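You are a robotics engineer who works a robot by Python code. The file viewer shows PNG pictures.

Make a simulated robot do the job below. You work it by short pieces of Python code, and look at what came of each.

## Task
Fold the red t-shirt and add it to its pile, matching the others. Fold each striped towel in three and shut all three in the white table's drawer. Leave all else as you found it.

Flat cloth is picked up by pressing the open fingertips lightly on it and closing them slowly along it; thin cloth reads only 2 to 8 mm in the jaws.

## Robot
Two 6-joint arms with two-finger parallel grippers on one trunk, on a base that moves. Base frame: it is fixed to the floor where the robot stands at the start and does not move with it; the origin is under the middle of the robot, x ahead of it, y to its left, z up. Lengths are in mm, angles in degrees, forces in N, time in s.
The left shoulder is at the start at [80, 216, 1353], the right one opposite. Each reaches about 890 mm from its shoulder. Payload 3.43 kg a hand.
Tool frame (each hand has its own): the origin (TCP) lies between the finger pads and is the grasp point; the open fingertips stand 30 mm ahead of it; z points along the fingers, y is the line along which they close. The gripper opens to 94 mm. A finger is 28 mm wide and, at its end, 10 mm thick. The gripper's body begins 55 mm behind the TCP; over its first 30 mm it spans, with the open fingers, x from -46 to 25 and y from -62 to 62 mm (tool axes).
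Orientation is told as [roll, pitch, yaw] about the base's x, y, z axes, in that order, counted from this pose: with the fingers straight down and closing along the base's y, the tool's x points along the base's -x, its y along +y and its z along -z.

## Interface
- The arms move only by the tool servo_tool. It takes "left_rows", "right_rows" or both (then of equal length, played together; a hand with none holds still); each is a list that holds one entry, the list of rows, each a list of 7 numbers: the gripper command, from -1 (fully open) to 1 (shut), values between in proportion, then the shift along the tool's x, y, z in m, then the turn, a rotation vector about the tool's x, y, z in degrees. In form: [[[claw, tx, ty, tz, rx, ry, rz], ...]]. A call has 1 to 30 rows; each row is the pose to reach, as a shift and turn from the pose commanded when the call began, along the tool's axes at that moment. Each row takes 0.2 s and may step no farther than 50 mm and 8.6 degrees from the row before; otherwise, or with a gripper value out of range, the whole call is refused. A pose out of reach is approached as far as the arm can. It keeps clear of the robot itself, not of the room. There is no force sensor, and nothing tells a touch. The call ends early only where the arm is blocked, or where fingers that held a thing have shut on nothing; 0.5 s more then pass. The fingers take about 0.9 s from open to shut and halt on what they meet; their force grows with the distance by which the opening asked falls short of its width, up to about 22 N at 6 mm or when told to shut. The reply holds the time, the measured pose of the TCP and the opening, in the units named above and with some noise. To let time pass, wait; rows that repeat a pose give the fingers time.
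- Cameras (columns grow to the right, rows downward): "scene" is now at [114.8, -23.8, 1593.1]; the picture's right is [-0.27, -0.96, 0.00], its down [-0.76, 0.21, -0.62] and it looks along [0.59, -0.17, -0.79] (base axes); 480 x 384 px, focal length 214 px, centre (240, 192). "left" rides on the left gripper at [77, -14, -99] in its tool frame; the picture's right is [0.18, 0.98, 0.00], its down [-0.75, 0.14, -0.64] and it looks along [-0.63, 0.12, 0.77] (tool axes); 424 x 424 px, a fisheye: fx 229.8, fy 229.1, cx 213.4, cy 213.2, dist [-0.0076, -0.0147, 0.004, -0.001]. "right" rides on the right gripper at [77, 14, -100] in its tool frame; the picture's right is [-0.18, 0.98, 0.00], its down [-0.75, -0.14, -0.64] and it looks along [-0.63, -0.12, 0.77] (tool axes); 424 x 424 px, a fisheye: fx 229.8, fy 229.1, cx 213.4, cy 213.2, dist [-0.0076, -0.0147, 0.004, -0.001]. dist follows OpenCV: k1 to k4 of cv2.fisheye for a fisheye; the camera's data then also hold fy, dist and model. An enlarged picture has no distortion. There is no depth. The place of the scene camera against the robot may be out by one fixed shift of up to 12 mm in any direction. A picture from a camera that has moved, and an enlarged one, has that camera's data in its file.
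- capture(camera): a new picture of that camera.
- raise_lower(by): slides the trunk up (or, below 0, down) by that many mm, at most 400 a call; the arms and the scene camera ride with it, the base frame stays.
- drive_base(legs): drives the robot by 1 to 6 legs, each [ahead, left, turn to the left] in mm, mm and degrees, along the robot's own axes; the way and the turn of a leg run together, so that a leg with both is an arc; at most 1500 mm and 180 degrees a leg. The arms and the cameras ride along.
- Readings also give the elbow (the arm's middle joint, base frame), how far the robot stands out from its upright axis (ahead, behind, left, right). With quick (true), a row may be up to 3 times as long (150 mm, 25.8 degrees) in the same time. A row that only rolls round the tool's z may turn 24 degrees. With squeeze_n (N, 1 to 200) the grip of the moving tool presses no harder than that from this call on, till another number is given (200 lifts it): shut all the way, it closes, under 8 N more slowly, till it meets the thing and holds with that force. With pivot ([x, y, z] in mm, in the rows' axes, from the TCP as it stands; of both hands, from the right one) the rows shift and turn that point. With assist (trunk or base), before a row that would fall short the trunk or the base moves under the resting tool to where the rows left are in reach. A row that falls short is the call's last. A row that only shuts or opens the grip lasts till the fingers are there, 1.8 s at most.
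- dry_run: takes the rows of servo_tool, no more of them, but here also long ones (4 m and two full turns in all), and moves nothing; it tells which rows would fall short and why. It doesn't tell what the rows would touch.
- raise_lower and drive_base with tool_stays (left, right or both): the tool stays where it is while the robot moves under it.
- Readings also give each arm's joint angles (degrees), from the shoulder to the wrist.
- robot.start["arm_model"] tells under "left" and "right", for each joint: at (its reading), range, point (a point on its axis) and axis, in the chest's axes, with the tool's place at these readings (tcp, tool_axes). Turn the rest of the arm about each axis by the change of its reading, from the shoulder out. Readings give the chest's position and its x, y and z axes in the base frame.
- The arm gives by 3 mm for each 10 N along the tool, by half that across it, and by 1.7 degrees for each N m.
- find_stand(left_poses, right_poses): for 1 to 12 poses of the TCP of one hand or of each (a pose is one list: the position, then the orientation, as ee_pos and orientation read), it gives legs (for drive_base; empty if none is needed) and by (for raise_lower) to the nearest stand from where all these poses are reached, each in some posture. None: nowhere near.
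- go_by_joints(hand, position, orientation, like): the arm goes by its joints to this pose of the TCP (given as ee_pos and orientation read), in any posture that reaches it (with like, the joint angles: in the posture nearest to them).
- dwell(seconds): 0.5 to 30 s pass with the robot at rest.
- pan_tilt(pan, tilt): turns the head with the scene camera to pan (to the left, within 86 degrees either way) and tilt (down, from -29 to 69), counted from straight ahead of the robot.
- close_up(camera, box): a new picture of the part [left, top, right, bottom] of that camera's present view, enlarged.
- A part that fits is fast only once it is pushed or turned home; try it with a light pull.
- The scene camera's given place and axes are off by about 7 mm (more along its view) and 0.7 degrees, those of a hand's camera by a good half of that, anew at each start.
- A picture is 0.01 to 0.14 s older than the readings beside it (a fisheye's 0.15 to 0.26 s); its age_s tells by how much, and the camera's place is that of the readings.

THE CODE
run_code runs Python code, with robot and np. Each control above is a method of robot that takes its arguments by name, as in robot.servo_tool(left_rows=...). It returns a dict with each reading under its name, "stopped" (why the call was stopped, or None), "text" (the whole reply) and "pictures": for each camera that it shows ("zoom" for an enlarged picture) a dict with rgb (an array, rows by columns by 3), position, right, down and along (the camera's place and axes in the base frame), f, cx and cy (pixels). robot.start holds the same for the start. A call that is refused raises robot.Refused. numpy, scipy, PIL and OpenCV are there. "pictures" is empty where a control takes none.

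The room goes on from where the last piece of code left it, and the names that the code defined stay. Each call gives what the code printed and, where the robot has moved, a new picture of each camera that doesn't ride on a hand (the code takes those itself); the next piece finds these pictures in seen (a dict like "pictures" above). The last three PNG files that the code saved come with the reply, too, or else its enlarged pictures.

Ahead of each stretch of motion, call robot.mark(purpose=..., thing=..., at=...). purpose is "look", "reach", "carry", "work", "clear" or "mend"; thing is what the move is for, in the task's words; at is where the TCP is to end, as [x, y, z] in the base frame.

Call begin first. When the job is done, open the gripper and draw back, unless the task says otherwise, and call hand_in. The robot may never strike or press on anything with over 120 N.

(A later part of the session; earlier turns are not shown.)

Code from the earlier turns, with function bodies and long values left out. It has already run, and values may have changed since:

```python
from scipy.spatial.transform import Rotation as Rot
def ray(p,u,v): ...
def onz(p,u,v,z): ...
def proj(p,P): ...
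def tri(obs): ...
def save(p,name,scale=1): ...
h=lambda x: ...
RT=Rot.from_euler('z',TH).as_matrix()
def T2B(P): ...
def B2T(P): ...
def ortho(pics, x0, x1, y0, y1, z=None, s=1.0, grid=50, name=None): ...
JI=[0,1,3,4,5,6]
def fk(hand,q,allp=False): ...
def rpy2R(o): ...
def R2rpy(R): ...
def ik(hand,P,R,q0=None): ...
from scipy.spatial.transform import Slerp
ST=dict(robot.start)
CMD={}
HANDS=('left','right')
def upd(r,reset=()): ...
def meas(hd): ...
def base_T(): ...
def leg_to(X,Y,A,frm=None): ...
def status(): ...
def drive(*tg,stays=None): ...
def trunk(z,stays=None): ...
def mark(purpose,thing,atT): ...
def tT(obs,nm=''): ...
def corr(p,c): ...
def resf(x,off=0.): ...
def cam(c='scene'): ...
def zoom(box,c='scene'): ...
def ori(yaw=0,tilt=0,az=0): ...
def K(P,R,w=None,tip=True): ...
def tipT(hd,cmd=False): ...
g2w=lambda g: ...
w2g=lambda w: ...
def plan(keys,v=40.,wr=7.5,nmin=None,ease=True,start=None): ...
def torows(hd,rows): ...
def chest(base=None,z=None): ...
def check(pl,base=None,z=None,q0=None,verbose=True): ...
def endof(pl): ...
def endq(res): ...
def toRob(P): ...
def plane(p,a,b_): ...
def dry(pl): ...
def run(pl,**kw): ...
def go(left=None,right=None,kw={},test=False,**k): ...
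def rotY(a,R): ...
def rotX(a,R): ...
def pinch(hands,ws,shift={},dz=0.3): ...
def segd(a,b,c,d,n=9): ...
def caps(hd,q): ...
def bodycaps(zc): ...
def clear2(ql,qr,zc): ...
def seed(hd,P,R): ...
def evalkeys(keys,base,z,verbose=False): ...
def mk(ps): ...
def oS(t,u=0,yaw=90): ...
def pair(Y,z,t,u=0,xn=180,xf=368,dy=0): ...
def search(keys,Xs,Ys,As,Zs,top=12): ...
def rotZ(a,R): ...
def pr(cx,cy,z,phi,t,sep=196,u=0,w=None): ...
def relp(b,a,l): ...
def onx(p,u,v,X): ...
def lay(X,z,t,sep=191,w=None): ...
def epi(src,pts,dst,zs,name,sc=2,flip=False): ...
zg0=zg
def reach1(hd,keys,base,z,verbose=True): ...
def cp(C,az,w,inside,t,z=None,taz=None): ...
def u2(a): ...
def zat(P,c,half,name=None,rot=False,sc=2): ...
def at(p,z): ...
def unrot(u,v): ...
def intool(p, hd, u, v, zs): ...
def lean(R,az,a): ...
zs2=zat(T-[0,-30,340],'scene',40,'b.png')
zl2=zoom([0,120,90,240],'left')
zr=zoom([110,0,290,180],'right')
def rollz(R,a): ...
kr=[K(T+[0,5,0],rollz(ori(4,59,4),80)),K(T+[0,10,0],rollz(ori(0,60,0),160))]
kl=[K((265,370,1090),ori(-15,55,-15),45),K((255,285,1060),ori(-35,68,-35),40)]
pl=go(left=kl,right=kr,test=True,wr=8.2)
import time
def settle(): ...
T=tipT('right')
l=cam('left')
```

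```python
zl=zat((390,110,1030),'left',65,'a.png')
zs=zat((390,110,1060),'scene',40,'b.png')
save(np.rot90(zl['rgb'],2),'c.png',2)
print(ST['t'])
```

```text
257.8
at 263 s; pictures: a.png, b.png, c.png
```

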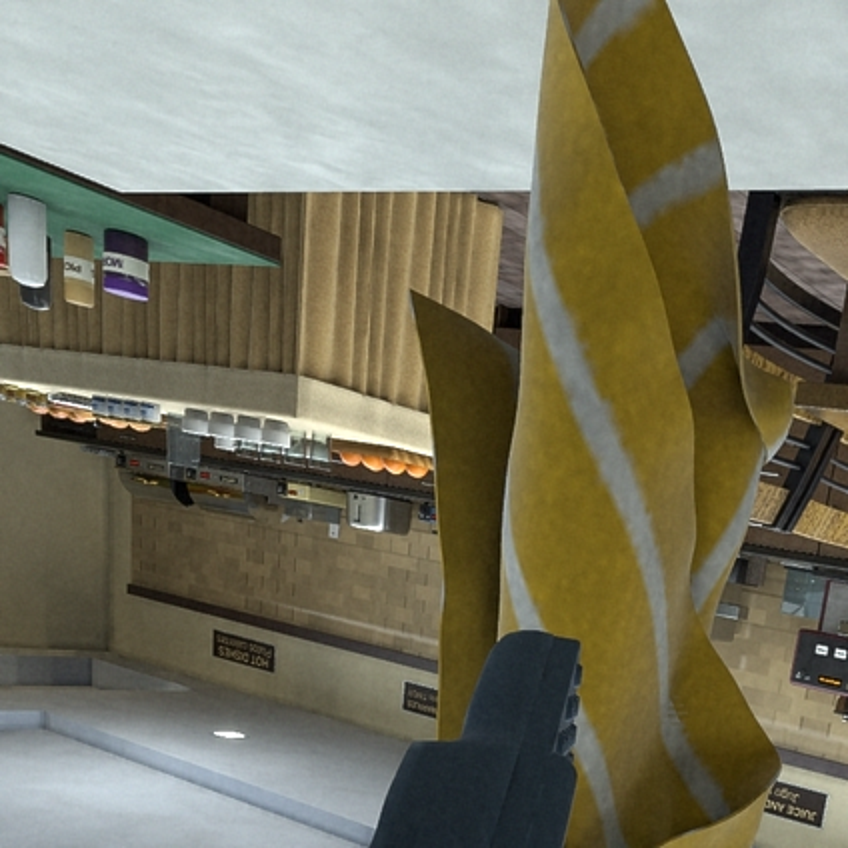

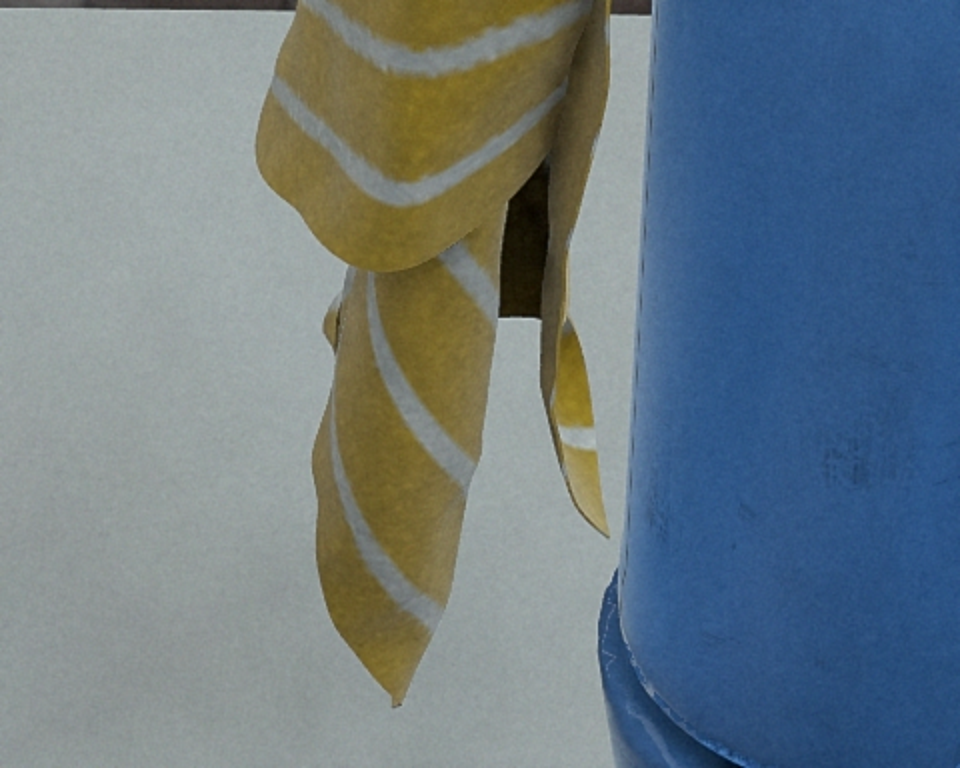

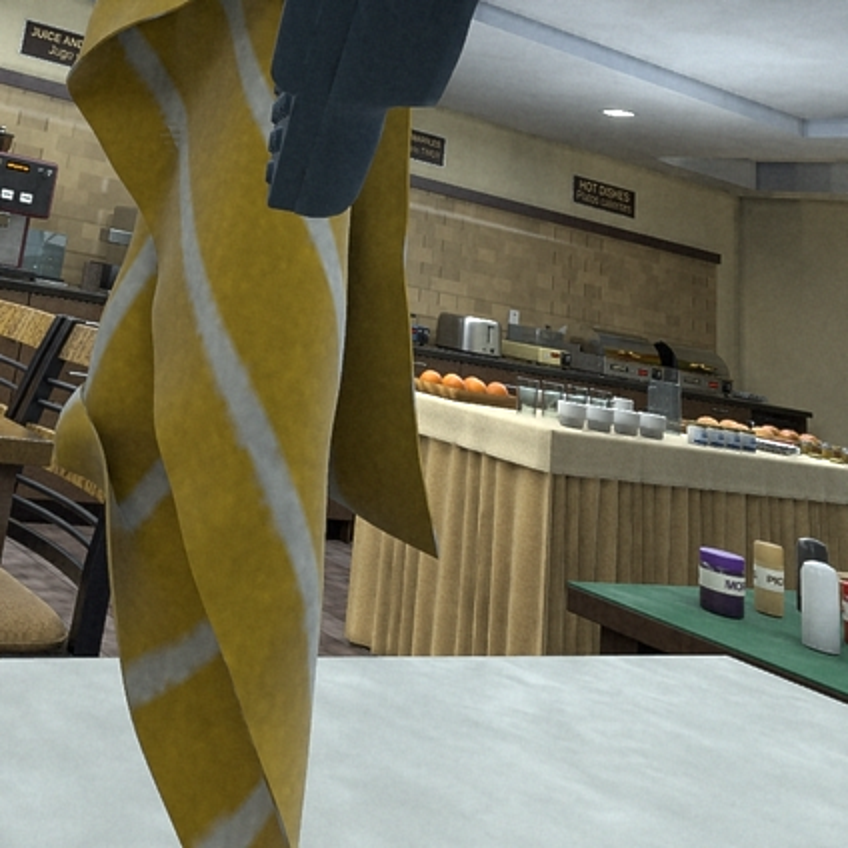

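```python
time.sleep(2.8)
zr=zat((400,100,1100),'right',45,'a.png')
zs=zat((390,90,1160),'scene',50,'b.png')
zl=zat((390,100,1130),'left',70,'c.png')
```

```text
at 263 s; pictures: a.png, b.png, c.png
```

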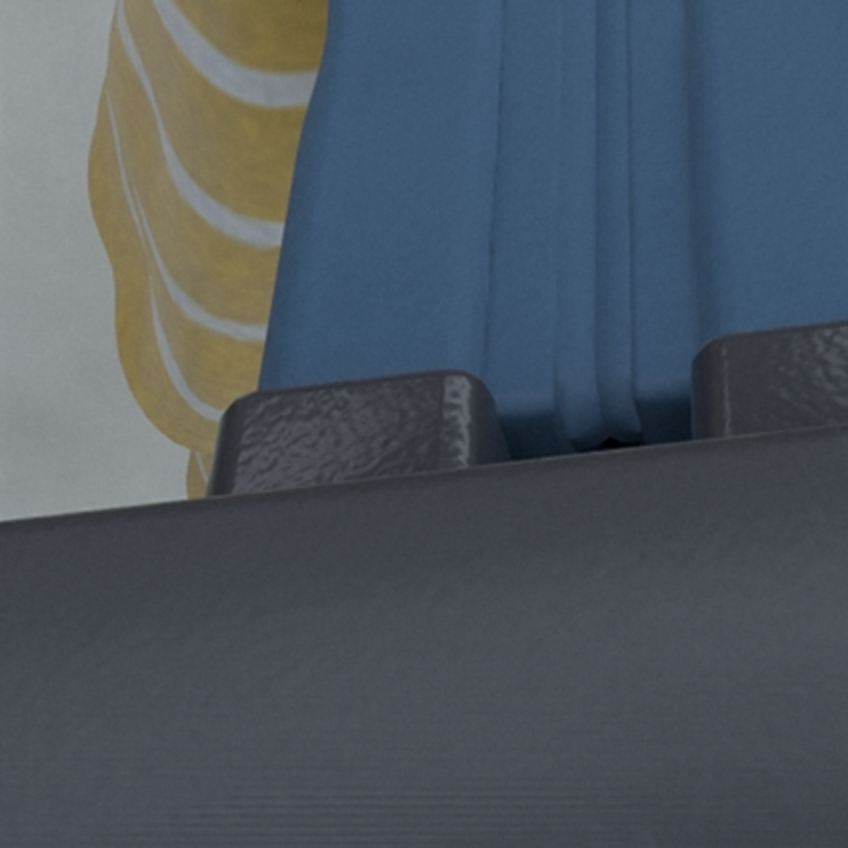

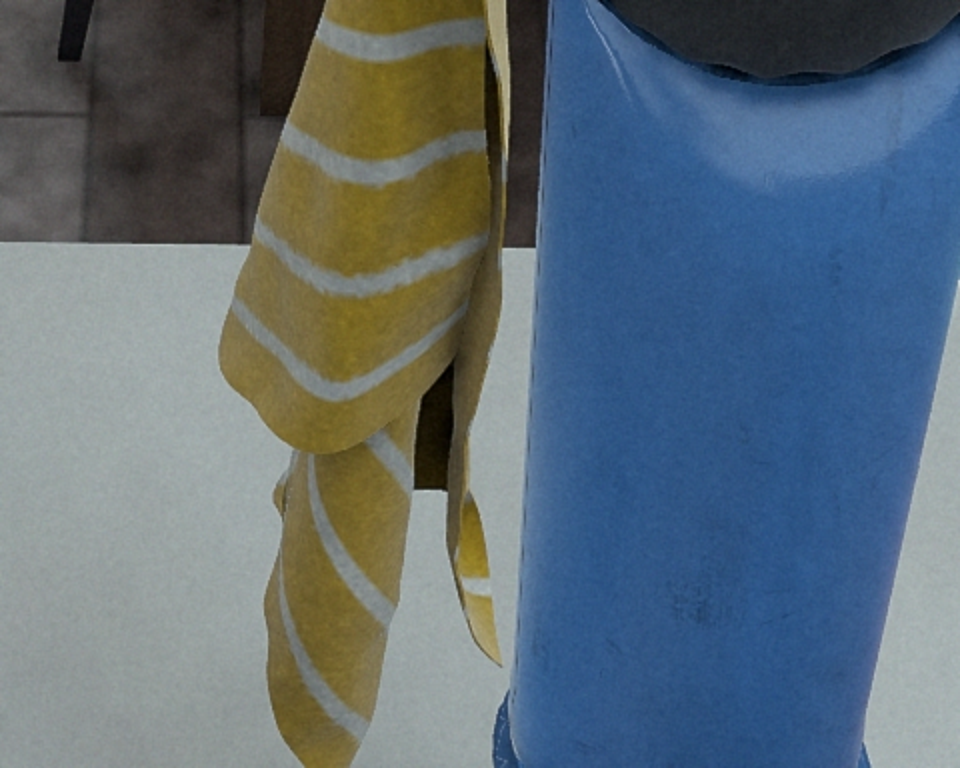

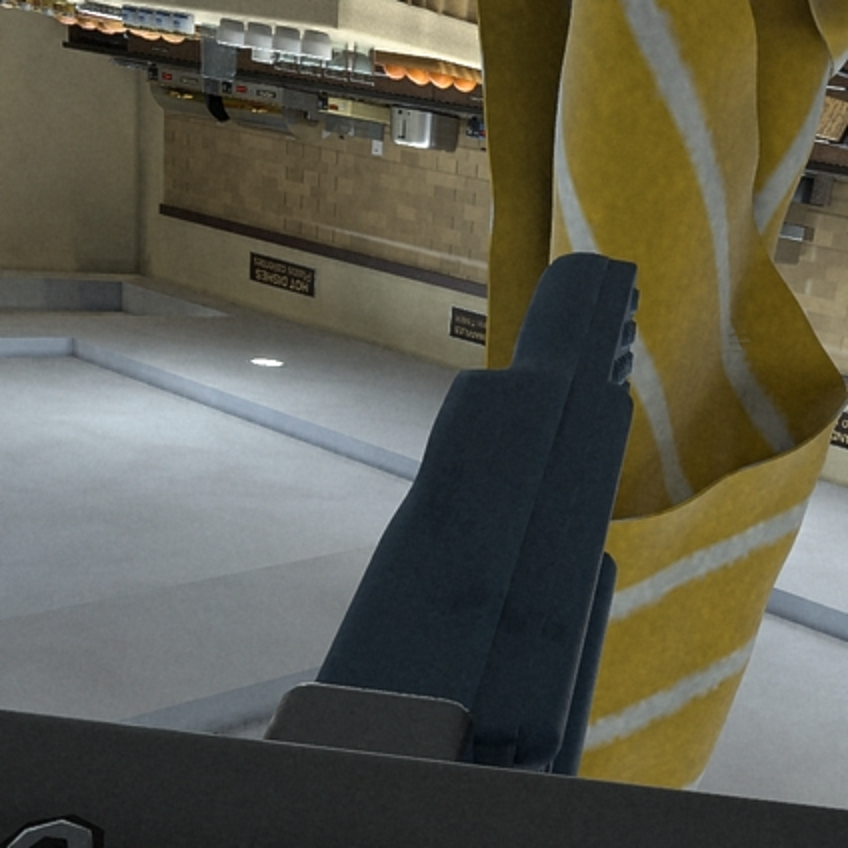

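```python
zl=zat((380,80,1030),'left',55,'a.png')
zs=zat((380,70,1030),'scene',40,'b.png')
```

```text
at 263 s; pictures: a.png, b.png
```

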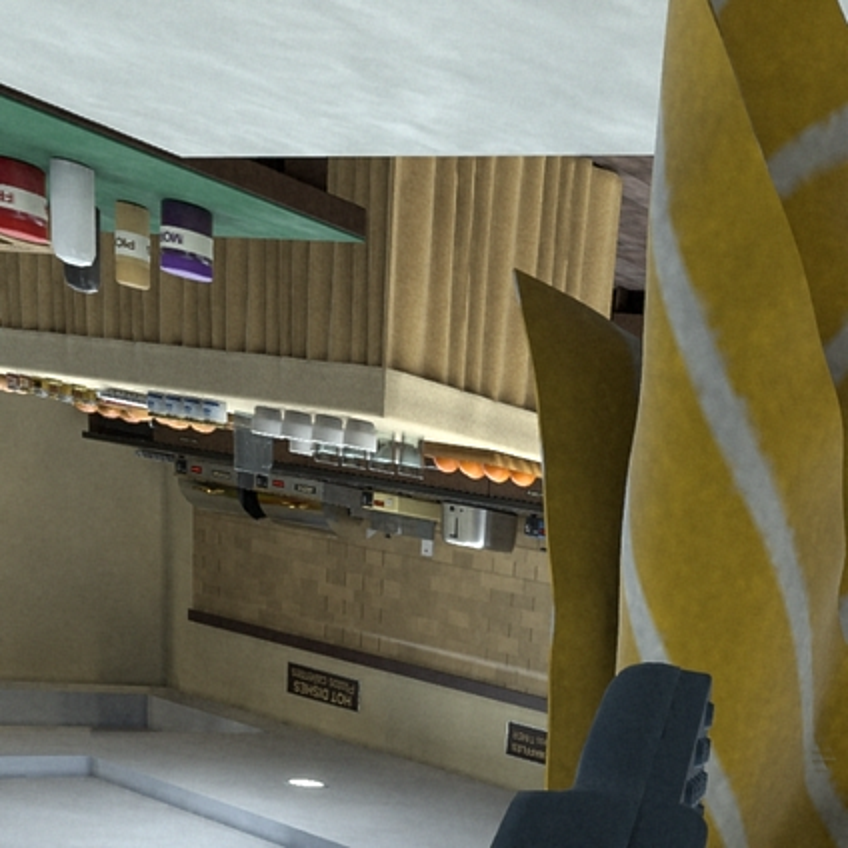

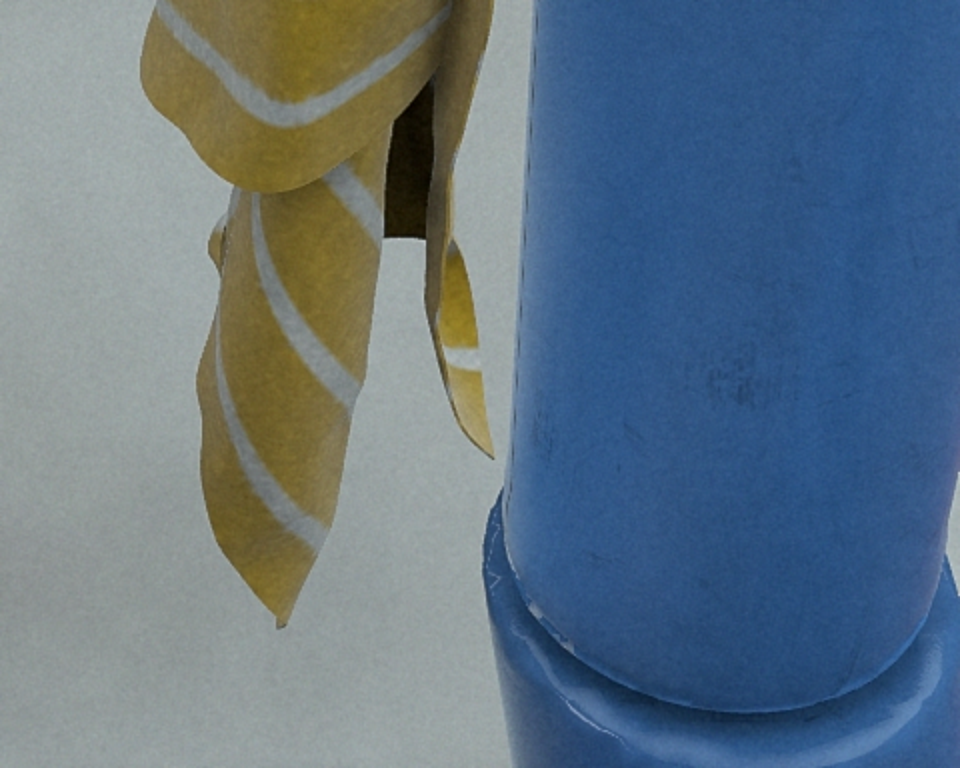

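```python
E=tT([(zs,494,459),(zl,514,268)],'E')
tT([(zs,479,360),(zl,632,338)],'bottom edge s1')
def curve3(pa,A,pb,Bc):
    """A: points in pa; Bc: polyline in pb (2x px). intersect each ray with polyline's surface"""
    Bc=np.array(Bc,float);t=np.linspace(0,len(Bc)-1,400);Bi=np.stack([np.interp(t,np.arange(len(Bc)),Bc[:,i]) for i in (0,1)],1)
    out=[]
    for u,v in A:
        best=min((max(tri([(pa,h(u),h(v)),(pb,h(b[0]),h(b[1]))])[1]),tuple(b)) for b in Bi[::2])
        X=B2T(tri([(pa,h(u),h(v)),(pb,h(best[1][0]),h(best[1][1]))])[0]);print((u,v),X,'res %.1f'%best[0],np.round(best[1]));out.append(X)
    return out
curve3(zl,[(528,360),(540,450),(550,580),(549,740)],zs,[(494,459),(465,430),(445,385),(437,325),(447,265),(450,200),(462,140),(480,70),(492,0)])
print(tipT('right'))
l=cam('left');tT([(zs,282,627),(l,847-465,847-772)],'F')
```

```text
E [392.8  64.8 970.3] [0.3 0.3]
bottom edge s1 [432.   68.6 975.8] [3.1 3.1]
(528, 360) [389.   77.2 993.1] res 0.0 [466. 431.]
(540, 450) [ 388.5   85.1 1015. ] res 0.1 [450. 396.]
(550, 580) [ 389.2   92.2 1047.5] res 0.1 [439. 337.]
(549, 740) [ 392.5   93.9 1090.9] res 0.1 [448. 246.]
[ 403.7  109.9 1405.3]
F [381.5 131.7 874.8] [1.3 1.3]
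at 263 s; pictures: none, as the robot has not moved
```

```python
def zx(z,x):
    z=np.array(z,float);z/=np.linalg.norm(z);x=np.array(x,float);x=x-z*(x@z);x/=np.linalg.norm(x)
    return RT@np.stack([x,np.cross(z,x),z],1)
def lays(Y0=40,Xn=55,Xf=478,yr=-140,yre=-160):
    L=[];R=[]
    for (y,z,tl,tr,yw) in [(Y0+350,1170,(35,10),(48,60),yr+10),(Y0+260,1060,(30,30),(42,75),yr),(Y0+130,920,(35,60),(42,90),(yr+yre)/2),(Y0+15,822,(45,80),(45,100),yre)]:
        L.append(K((Xn,y,z),ori(0,*tl)));R.append(K((Xf,y,z),ori(yw,*tr)))
    return {'left':L,'right':R}
def evalq(keys,base,z,q0,verbose=False):
    c,Rc=chest(base,z);out=[];q={hd:np.array(q0[hd],float) for hd in HANDS}
    for i in range(len(keys['left'])):
        e=0
        for hd in HANDS:
            q[hd],ee=ik(hd,Rc.T@(keys[hd][i][0]-c),Rc.T@keys[hd][i][1],q[hd]);e=max(e,ee)
        d,db=clear2(q['left'],q['right'],z)
        mg=min(min(115-abs(q[hd][5]),(q[hd][3]-15)/2,147-q[hd][3],176-abs(q[hd][6])) for hd in HANDS)
        out.append((e,d,db,mg))
        if verbose: print(i,'err %.1f arms %.0f body %.0f margin %.0f'%out[-1],q['left'][JI],q['right'][JI])
    return np.array(out)
q0={'left':[-30,-10,0,120,0,-90,0],'right':[0,30,0,100,0,-100,160]}
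for b in [(-205,50,25),(-205,0,35),(-205,-50,45),(-205,50,40)]:
    print(b);evalq(lays(),b,1490,q0,True)
```

```text
(-205, 50, 25)
0 err 46.8 arms 236 body 54 margin 0 [  10.7   -6.   147.    20.8 -115.   -24.6] [-14.   38.1  76.7  16.5 -69.5 169.7]
1 err 0.0 arms 179 body 60 margin 4 [-37.1 -24.3 142.8 -19.7 -95.    6.3] [ -3.5  32.6  69.3  30.6 -72.8 167. ]
2 err 0.0 arms 142 body -8 margin 12 [ -71.9   -7.4  101.6  -34.3 -103.1   41.6] [ 11.5  34.9  39.7  43.9 -69.7 149.4]
3 err 41.2 arms 193 body -31 margin -1 [-82.2  32.6  21.4 -28.7 -90.2  66.6] [ 23.3  40.9  12.4  47.  -60.5 138. ]
(-205, 0, 35)
0 err 2.3 arms 247 body 61 margin 0 [   2.8   -2.8  147.    16.7 -111.6  -27.1] [ -7.1  37.   78.6  14.6 -69.6 172. ]
1 err 0.0 arms 195 body 52 margin 5 [-30.  -17.7 138.3 -12.2 -92.9  -8.6] [  3.4  30.3  73.2  28.8 -72.6 170.6]
2 err 0.0 arms 140 body -3 margin 17 [-69.   -8.5 102.6 -35.1 -95.7  30.9] [ 18.8  29.4  49.3  42.9 -70.9 154.4]
3 err 28.6 arms 216 body -49 margin -1 [-83.8  23.6  37.8 -33.5 -92.9  56.8] [ 31.5  39.8  12.4  48.4 -61.6 138. ]
(-205, -50, 45)
0 err 8.2 arms 260 body 91 margin 4 [  -2.1    6.9  135.1   19.4 -110.5  -30.9] [  0.9  36.4  79.4  14.3 -69.4 172. ]
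1 err 3.1 arms 209 body 52 margin 4 [-27.1  -9.2 131.2  -6.  -92.6 -19.8] [ 11.1  28.9  75.3  28.2 -72.2 172. ]
2 err 0.0 arms 144 body 3 margin 18 [-65.1  -7.7 101.9 -34.4 -87.8  19.5] [ 26.5  26.   55.   42.2 -71.  157.8]
3 err 19.2 arms 226 body -55 margin -1 [-84.3  19.   45.2 -38.1 -90.2  48.2] [ 40.   38.9  12.5  49.5 -62.3 138.1]
(-205, 50, 40)
0 err 5.4 arms 226 body 55 margin 0 [ -13.7   -2.9  147.    10.2 -110.8  -19.9] [  2.6  29.2  92.6  17.1 -76.6 170.4]
1 err 0.0 arms 160 body 38 margin 8 [-46.1 -14.2 135.6 -17.2 -96.1   0.4] [ 14.4  23.3  84.6  31.1 -79.3 167.7]
2 err 0.0 arms 104 body -25 margin 17 [-78.3  -1.9  96.  -35.  -98.1  34.4] [ 31.   23.7  58.7  42.4 -78.3 151.6]
3 err 23.5 arms 179 body -17 margin -1 [-90.4  38.   12.6 -32.6 -82.2  63.7] [ 44.3  39.4  12.5  45.3 -66.9 133.2]
at 263 s; pictures: none, as the robot has not moved
```

```python
def lays(Y0=70,Xn=55,Xf=478,yr=-135,yre=-165):
    L=[];R=[]
    for (y,z,tl,tr,yw) in [(Y0+345,1165,(40,20),(48,60),yr+10),(Y0+260,1060,(32,35),(42,72),yr),(Y0+130,920,(35,60),(42,80),(yr+yre)/2),(Y0+15,822,(42,75),(42,88),yre)]:
        L.append(K((Xn,y,z),ori(0,*tl)));R.append(K((Xf,y,z),ori(yw,*tr)))
    return {'left':L,'right':R}
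res=[]
for A in (25,35,45):
  for Yb in (-170,-120,-70,-20):
    for z in (1380,1420,1460):
        o=evalq(lays(),(-205,Yb,A),z,q0);res.append((A,Yb,z,o[:,0].max(),*o[:,1:].min(0)))
res.sort(key=lambda r:r[3]-min(r[5],30)*.3);print(np.array(res[:12]))
b=res[0];evalq(lays(),(-205,b[1],b[0]),b[2],q0,True)
```

```text
[[  35.   -70.  1460.     1.7  160.8  -21.4   -1.3]
 [  45.  -170.  1460.     8.7  201.7   -2.4   -1.2]
 [  45.  -120.  1460.     7.1  171.8  -14.7    4. ]
 [  35.  -120.  1420.     8.   154.5  -14.2    0. ]
 [  35.  -120.  1460.     9.8  192.4   -8.4   -1.3]
 [  35.   -20.  1460.     2.1  130.7  -38.2    0. ]
 [  45.   -70.  1460.     3.5  142.1  -35.6    4. ]
 [  35.   -70.  1420.     7.   123.5  -25.1    0. ]
 [  45.  -170.  1420.    13.5  149.6   -8.5    4. ]
 [  25.  -120.  1420.    15.9  202.    -3.3   -6.5]
 [  35.  -170.  1420.    17.   215.9   -0.1   -6.5]
 [  45.   -20.  1460.     0.   111.8  -60.5    4.8]]
0 err 1.7 arms 261 body 94 margin 4 [  15.1    4.8  141.3   19.9 -109.   -37.2] [-13.7  50.8  57.1  10.1 -60.8 172. ]
1 err 1.0 arms 237 body 54 margin 4 [ -8.9 -11.3 138.3  -4.7 -95.3 -27.9] [ -5.5  41.5  58.9  23.  -64.8 172. ]
2 err 0.0 arms 161 body 28 margin 10 [-50.4 -15.2 113.9 -33.7 -89.   13.1] [  7.2  30.6  53.   37.4 -60.6 165.7]
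3 err 1.3 arms 215 body -21 margin -1 [-73.3   2.2  75.6 -38.1 -95.9  40.5] [ 20.2  41.6  12.5  52.6 -53.4 147.3]
at 263 s; pictures: none, as the robot has not moved
```

```python
RE=zx((1,-0.10,-0.10),(0,-0.38,-0.92))
mark('reach','yellow striped towel',(388,78,988))
go(left=[K((300,150,1005),zx((1,-0.3,-0.2),(0,-0.2,-0.92)),34),K((368,78,990),RE,32)],v=[42,28])
status()
zl=zat((395,72,985),'left',60,'a.png',rot=True)
zs=zat((380,70,1000),'scene',40,'b.png')
```

```text
t 266.1 base [-207.   203.3    0.8] chest z 1489.9 stopped None
left [337.   83.4 994.3] cmd [338.3  81.  993. ] zaxis [0.99, -0.1, -0.1] open 31.7 q [ -51.1   13.4    0.    58.9 -100.   -45.   132.1]
right [ 378.2  109.5 1420. ] cmd [ 378.5  107.4 1419.6] zaxis [0.87, -0.0, -0.5] open 1.9 q [ -19.6   36.3    0.   132.   -18.9 -109.1  164.3]
at 266 s; pictures: scene, a.png, b.png
```

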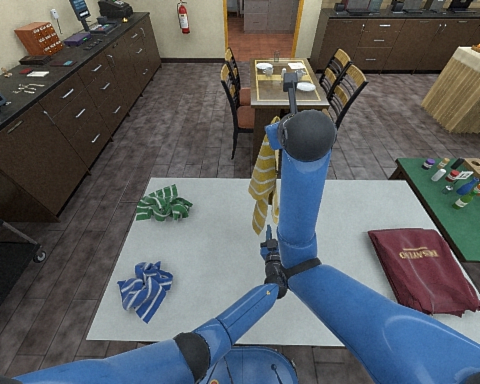

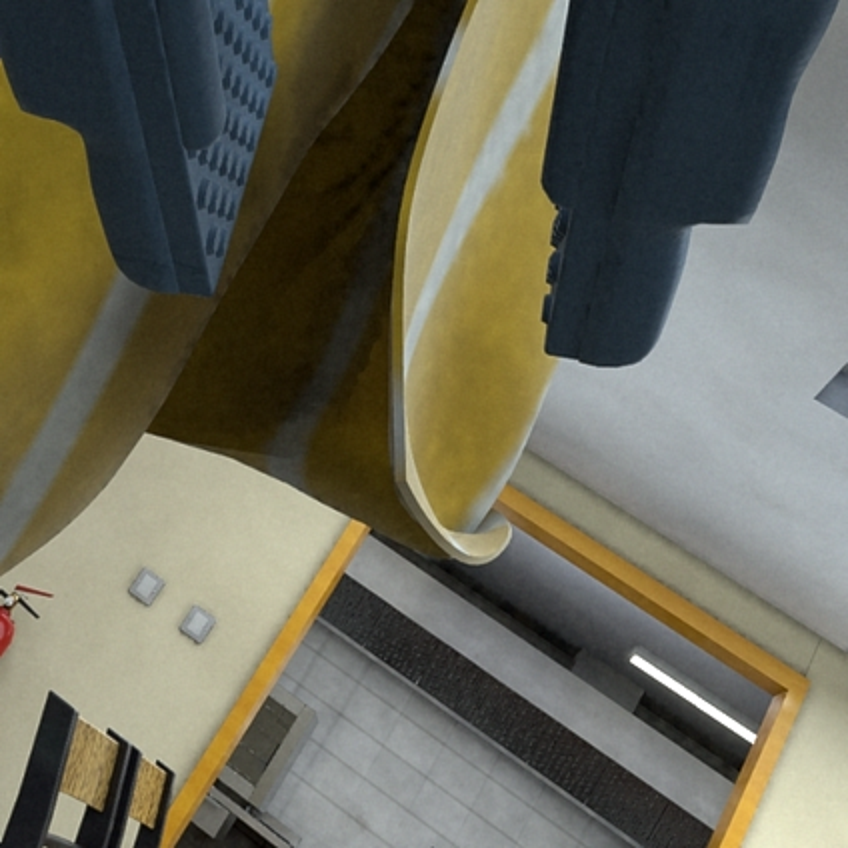

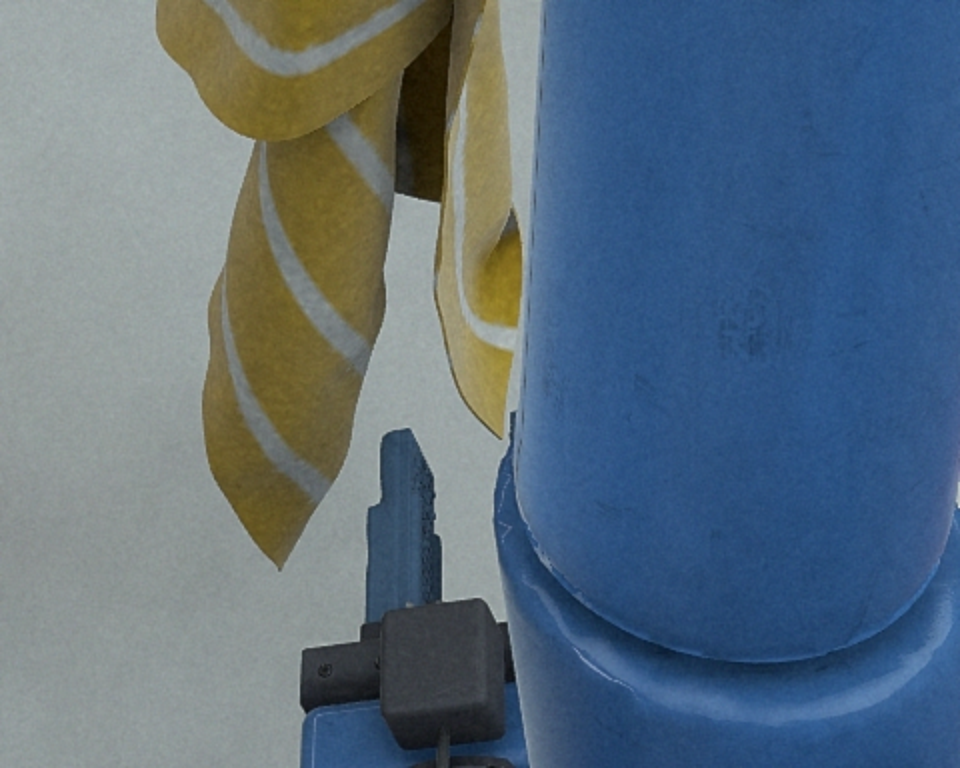

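```python
E=tT([(zs,502,438),(zl,*unrot(405,485))],'E')
Rt=RT.T@RE;tp=tipT('left');print('E in tool',Rt.T@(E-tp))
e=Rt.T@(E-tp)
tg=tp+Rt@np.array([e[0]-12,np.clip(e[1]+2,-6,6),e[2]+28])+(tipT('left',True)-tp)
print(tg)
go(left=[K(tg,RE,32)],v=20,ease=False)
pinch(['left'],[0,0])
status()
zl=zat(tipT('left'),'left',70,'a.png',rot=True)
```

```text
E [380.3  66.7 971.4] [0.5 0.5]
E in tool [21.8 -4.3 16.8]
[410.9  67.8 977.5]
t 268.4 base [-207.1  203.3    0.8] chest z 1489.9 stopped None
left [379.9  73.4 982.5] cmd [381.2  70.7 980.8] zaxis [0.99, -0.1, -0.1] open 1.9 q [ -47.7   23.1    0.    41.8 -109.4  -43.7  143.4]
right [ 377.7  109.9 1420.2] cmd [ 378.5  107.4 1419.6] zaxis [0.87, -0.0, -0.5] open 1.9 q [ -19.6   36.3    0.   132.   -18.9 -109.1  164.3]
at 268 s; pictures: scene, a.png
```

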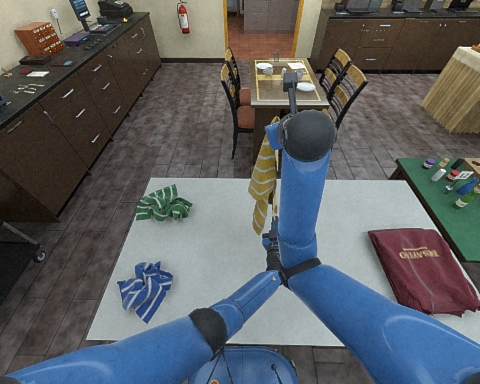

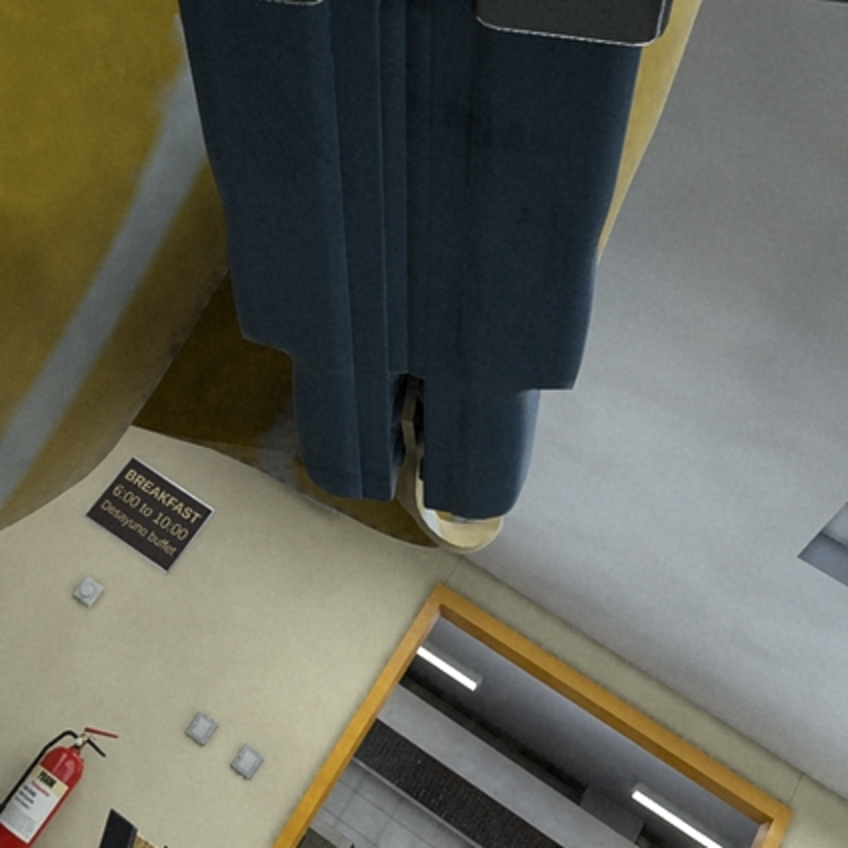

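```python
def xf(k,b_from,b_to,dz=0):
    """key given for robot at b_from -> same pose against the robot standing at b_to"""
    c0,R0=chest(b_from,1000);c1,R1=chest(b_to,1000);M=R1@R0.T
    return (c1+M@(k[0]-c0)+[0,0,dz],M@k[1],k[2])
def ktip(k): return B2T(k[0]+30*k[1][:,2])
b2=(-205,-80,35);LK=lays(Xn=58,Xf=478)
kl=xf(LK['left'][0],b2,base_T(),35);kr=xf(LK['right'][0],b2,base_T(),35)
print(ktip(kl),ktip(kr))
def mid(Ra,Rb,f): return Slerp([0,1],Rot.from_matrix([Ra,Rb]))(f).as_matrix()
Rl=CMD['left'][1];Rr=CMD['right'][1]
L=[K((345,150,1000),mid(Rl,kl[1],.3)),K((300,330,1080),mid(Rl,kl[1],.7)),kl]
Rk=[K((440,120,1385),mid(Rr,kr[1],.15)),K((545,175,1300),mid(Rr,kr[1],.6)),kr]
pl=go(left=L,right=Rk,test=True,v=36)
def seps(pl): return np.round([np.linalg.norm(a[0]+30*a[1][:,2]-b[0]-30*b[1][:,2]) for a,b in zip(pl['left'],pl['right'])])
print(seps(pl))
res=check(pl,verbose=False);print([round(clear2(a,b,1490)[0]) for a,b in zip(res['left'][1],res['right'][1])])
```

```text
[ 288.7  464.7 1200. ] [ 636.   228.5 1200. ]
right hand would fall short: row 8, 9, 10, 11, 12, 13, 14 (row 8: joint 6 at its end (1 is at the shoulder); short by 10.0 mm and 1.0 degrees; no clear posture reaches the last pose from here; it does with the base 71.0 mm ahead and 71.0 to the left; it does with the tool turned by [13.0, -3.0, 7.0] degrees about the base axes; with assist the robot looks for a place from which the rows are in reach)
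left 15 rows, max err 0.0 bad [] qmin [ -47.4  -15.2   52.1 -102.5 -109.8  -37.5] qmax [ 15.7  17.7 139.9  20.6 -32.5 132.9] maxstep 22
right 15 rows, max err 9.4 bad [6, 7, 8, 9, 10, 11, 12, 13, 14] qmin [ -18.7   36.3   54.8  -17.5 -108.4  164.9] qmax [-13.7  52.4 131.1  10.  -60.  172. ] maxstep 10
[423. 413. 403. 394. 384. 375. 368. 364. 364. 365. 370. 379. 392. 410.
 420.]
[95, 97, 90, 94, 108, 125, 137, 154, 168, 183, 199, 216, 234, 253, 263]
at 268 s; pictures: scene
```

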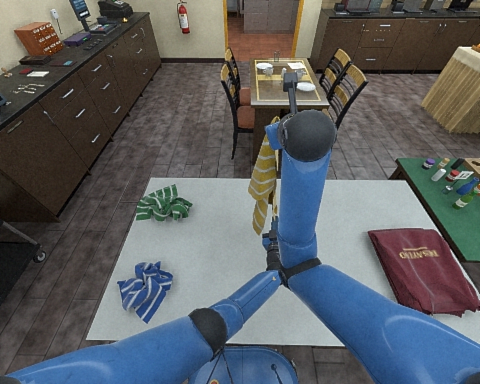

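```python
LK=lays(Xn=58,Xf=478,yr=-128,yre=-165)
kr=xf(LK['right'][0],b2,base_T(),35)
Rk=[K((440,120,1385),mid(Rr,kr[1],.15)),K((545,175,1300),rollz(mid(Rr,kr[1],.6),-3)),kr]
mark('work','yellow striped towel',ktip(kl)+[0,0,25])
go(left=L,right=Rk,v=36)
time.sleep(2.5);status()
p=cam();save(p,'a.png',2)
zs=zat((460,345,1040),'scene',90,'b.png')
```

```text
t 271.9 base [-207.   203.3    0.8] chest z 1489.9 stopped None
left [ 268.5  473.2 1223. ] cmd [ 270.   469.5 1223. ] zaxis [0.62, -0.16, -0.77] open 1.9 q [  16.6    6.9    0.   140.    21.4 -110.3  -37.7]
right [ 615.2  221.2 1219.9] cmd [ 616.   218.8 1220.1] zaxis [0.67, 0.32, -0.67] open 1.9 q [-14.5  52.    0.   55.7   8.4 -60.3 166.8]
at 275 s; pictures: scene, a.png, b.png
```

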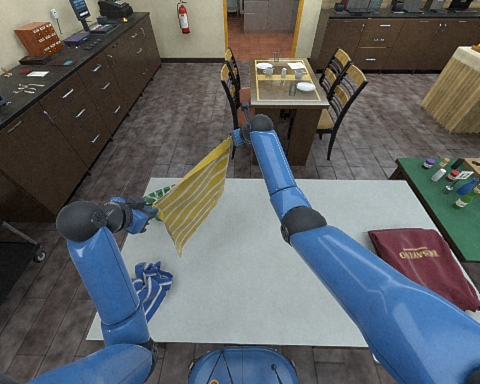

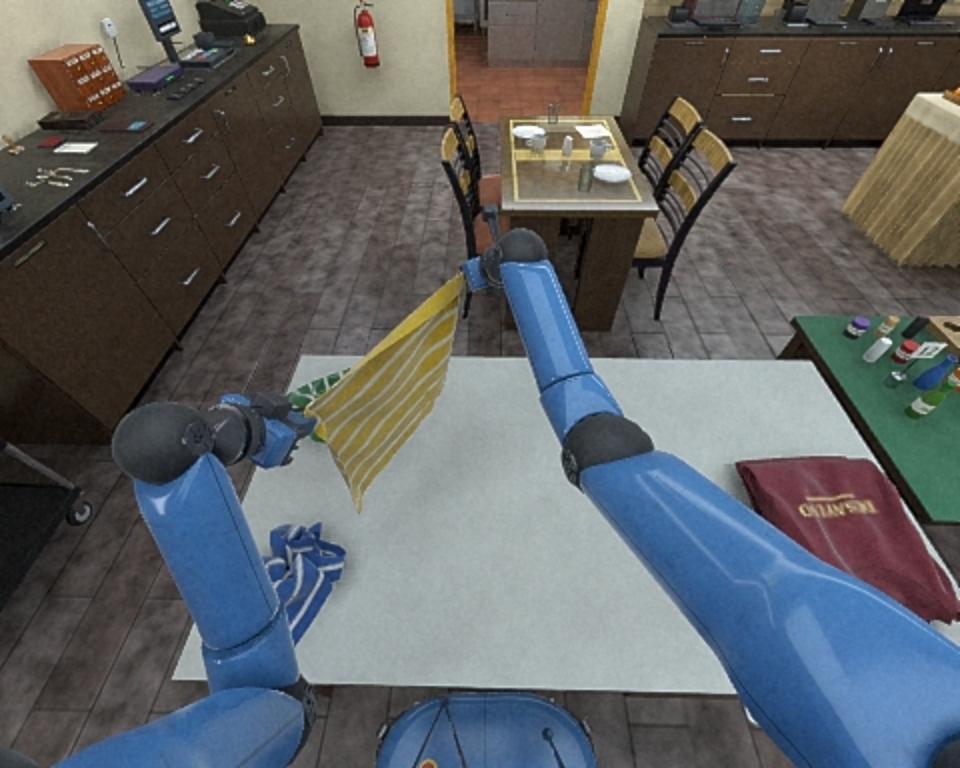

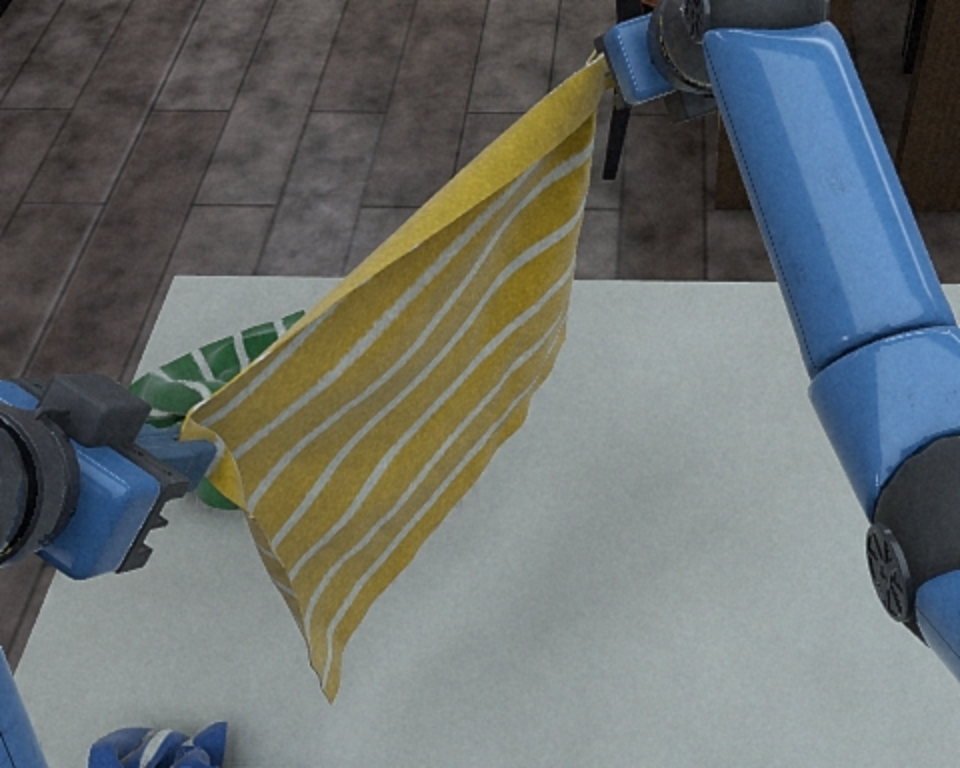

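```python
l=cam('left');save(np.rot90(l['rgb'],2),'a.png',2)
r=cam('right');save(r,'b.png',2)
zs=zat(tipT('right')+[-40,20,-20],'scene',30,'c.png')
```

```text
at 275 s; pictures: a.png, b.png, c.png
```

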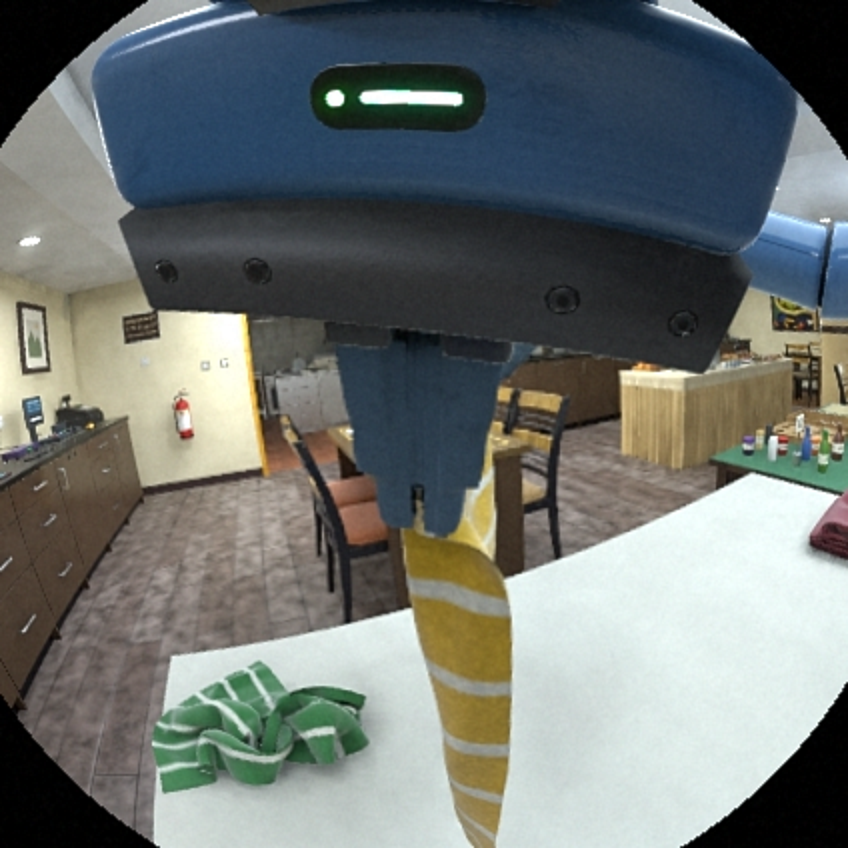

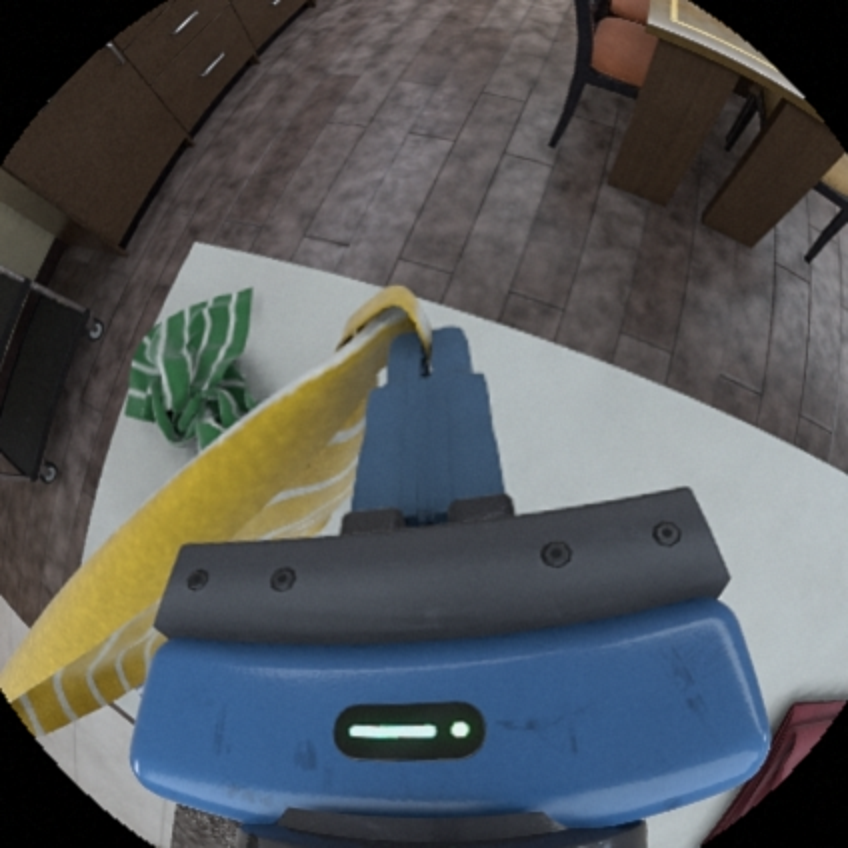

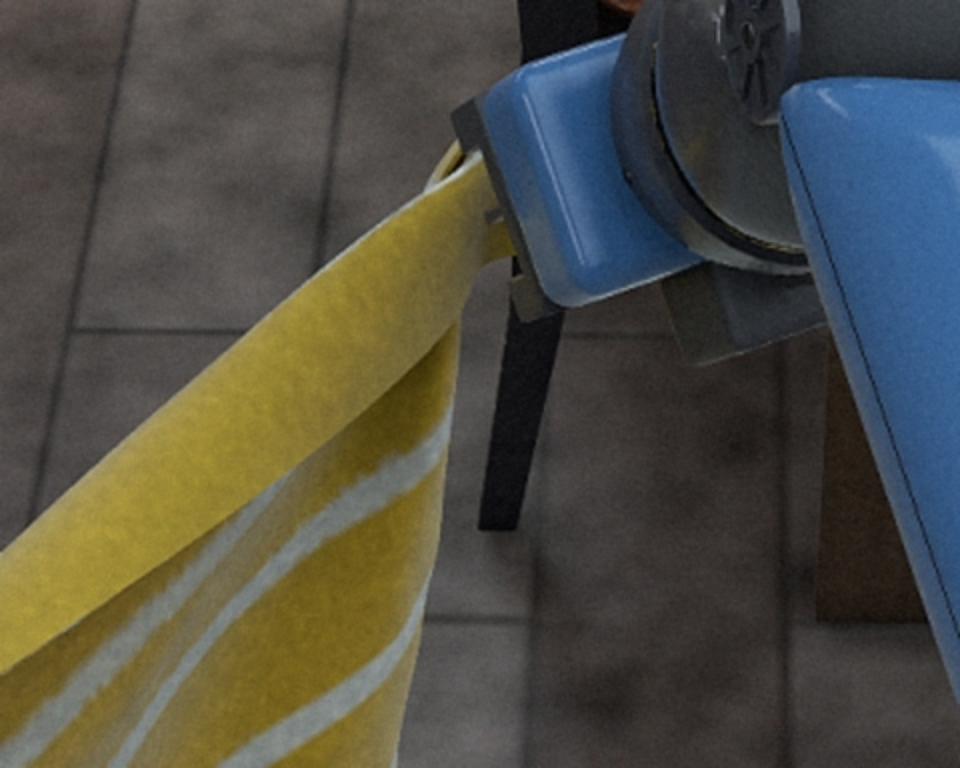

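```python
mark('carry','yellow striped towel',(58,415,1190))
drive(b2)
trunk(1452)
time.sleep(1.5);status()
print(tipT('left'),tipT('right'))
L=[];Rk=[]
for (y,z,tl,tr,yw) in [(400,1118,(36,28),(45,66),-122),(305,1020,(32,45),(42,75),-130),(180,900,(33,62),(42,82),-148),(70,824,(38,72),(44,86),-163)]:
    L.append(K((58,y,z),ori(0,*tl)));Rk.append(K((480,y,z),ori(yw,*tr)))
pl=go(left=L,right=Rk,test=True,v=34)
p=cam();save(p,'a.png',2)
```

```text
t 278.4 base [-204.4  -79.8   34.7] chest z 1452.6 stopped None
left [  40.1  409.1 1185.4] cmd [  40.1  409.1 1185.4] zaxis [0.61, 0.21, -0.77] open 1.9 q [  16.5    6.9    0.   139.9   21.3 -110.1  -37.7]
right [ 467.9  390.4 1182.4] cmd [ 467.9  390.4 1182.4] zaxis [0.38, 0.64, -0.67] open 1.9 q [-14.4  51.9   0.   55.8   8.7 -60.3 166.8]
[  58.3  415.4 1162.4] [ 479.4  409.6 1162.4]
left hand would fall short: row 14, 15, 16 (row 14: the arm would meet the robot's body; short by 26.0 mm and 1.0 degrees; no clear posture reaches the last pose from here; it does with the base -71.0 mm ahead and -71.0 to the left; it does with the tool turned by [-28.0, -9.0, -6.0] degrees about the base axes; with assist the robot looks for a place from which the rows are in reach)
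left 16 rows, max err 0.0 bad [] qmin [ -72.1  -16.3   81.6  -35.7 -107.9  -38.5] qmax [ 14.1   4.5 139.5  17.1 -87.8  38.4] maxstep 8
right 16 rows, max err 0.0 bad [] qmin [-13.7  31.6  25.4  11.1 -62.1 149. ] qmax [ 21.   52.4  54.8  51.5 -57.8 166.6] maxstep 7
at 280 s; pictures: scene, a.png
```

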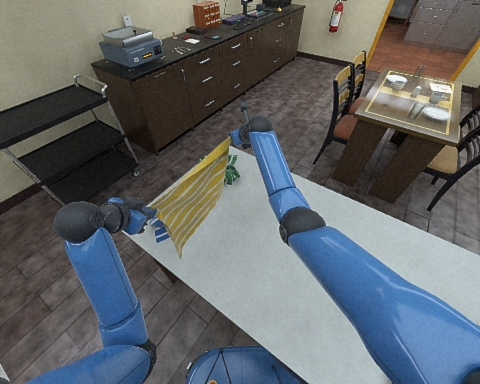

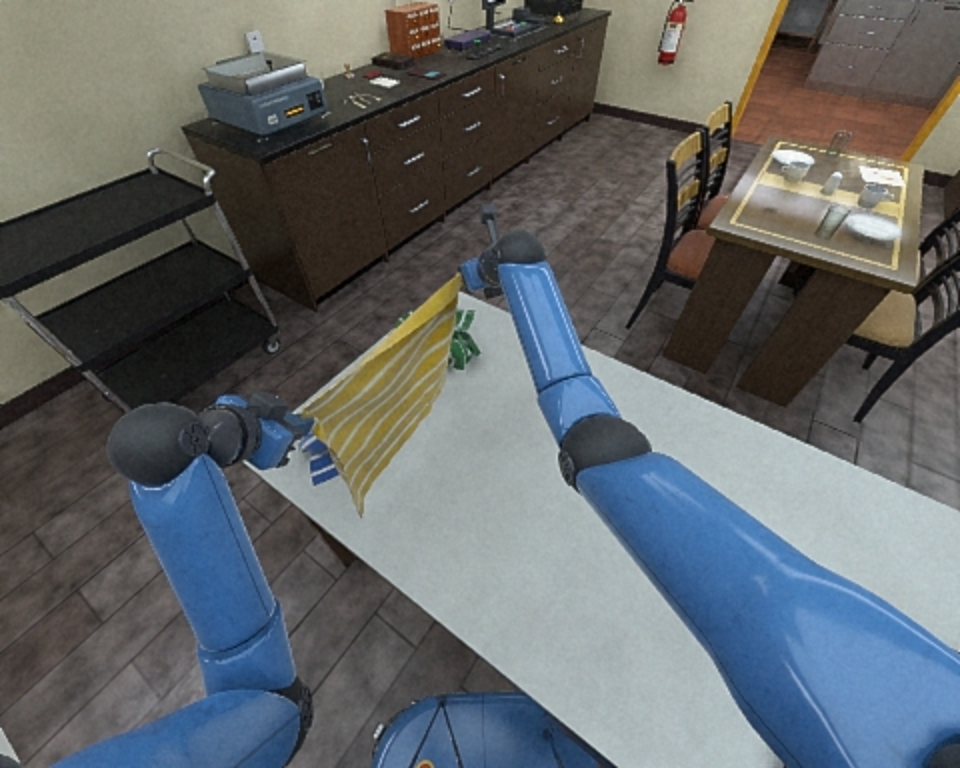

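```python
L=[];Rk=[]
for (x,y,z,tl,tr,yw) in [(60,400,1118,(36,28),(45,66),-122),(64,305,1020,(30,45),(42,75),-130),(66,180,900,(27,75),(42,82),-148),(66,65,822,(28,98),(45,85),-163)]:
    L.append(K((x,y,z),ori(0,*tl)));Rk.append(K((x+424,y,z),ori(yw,*tr)))
pl=go(left=L,right=Rk,test=True,v=34)
mark('work','yellow striped towel',(66,65,848))
def part(pl,a,b=None): return {hd:pl[hd][a:b] for hd in pl}
if 'every row' in dry(pl):
    run(part(pl,0,9))
    status()
    p=cam();save(p,'a.png',2)
    zs=zat((270,330,880),'scene',90,'b.png')
```

```text
left hand would fall short: row 15, 16 (row 15: the arm would meet the robot's body; short by 29.0 mm and 2.0 degrees; no clear posture reaches the last pose from here; it does with the base -100.0 mm ahead and 0.0 to the left; it does with the tool turned by [-14.0, -6.0, 1.0] degrees about the base axes; with assist the robot looks for a place from which the rows are in reach)
left 16 rows, max err 0.0 bad [] qmin [ -63.3  -12.1   77.5  -27.1 -107.9  -38.5] qmax [ 14.    6.9 139.4  17.  -93.7  27.6] maxstep 8
right 16 rows, max err 2.0 bad [15] qmin [-13.6  34.2  12.5  11.3 -61.2 140.7] qmax [ 22.   53.2  52.2  56.4 -53.5 166.4] maxstep 11
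at 280 s; pictures: scene
```

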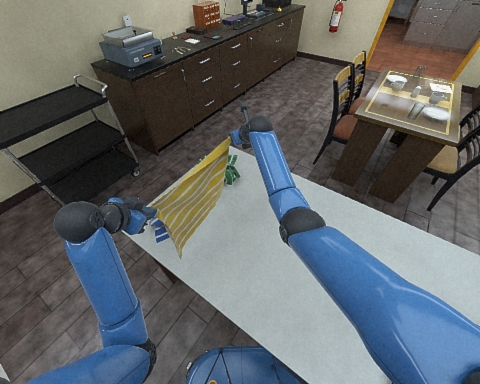

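```python
def LR(rows,sep=423):
    L=[];Rk=[]
    for (x,y,z,tl,tr,yw) in rows:
        L.append(K((x,y,z),ori(0,*tl)));Rk.append(K((x+sep,y,z),ori(yw,*tr)))
    return dict(left=L,right=Rk)
mark('work','yellow striped towel',(60,60,848))
go(**LR([(59,402,1120,(36,28),(45,66),-122),(60,340,1062,(32,42),(43,73),-127)]),v=30)
b=base_T();drive((b[0],b[1]-90,b[2]))
status();print(tipT('left'),tipT('right'))
p=cam();save(p,'a.png',2)
zs=zat((270,300,880),'scene',80,'b.png')
```

```text
t 284.0 base [-207.4 -169.2   34.9] chest z 1452.5 stopped None
left [  46.4  239.1 1087.8] cmd [  46.4  239.1 1087.8] zaxis [0.39, 0.36, -0.85] open 1.9 q [ -8.7  -7.9   0.  137.2  -8.7 -98.2 -29.4]
right [ 475.1  231.4 1084.1] cmd [ 475.1  231.4 1084.1] zaxis [0.2, 0.65, -0.73] open 1.9 q [ -6.7  45.3   0.   53.2  23.6 -62.4 164.3]
[  58.1  249.9 1062.4] [ 481.1  250.9 1062.1]
at 285 s; pictures: scene, a.png, b.png
```

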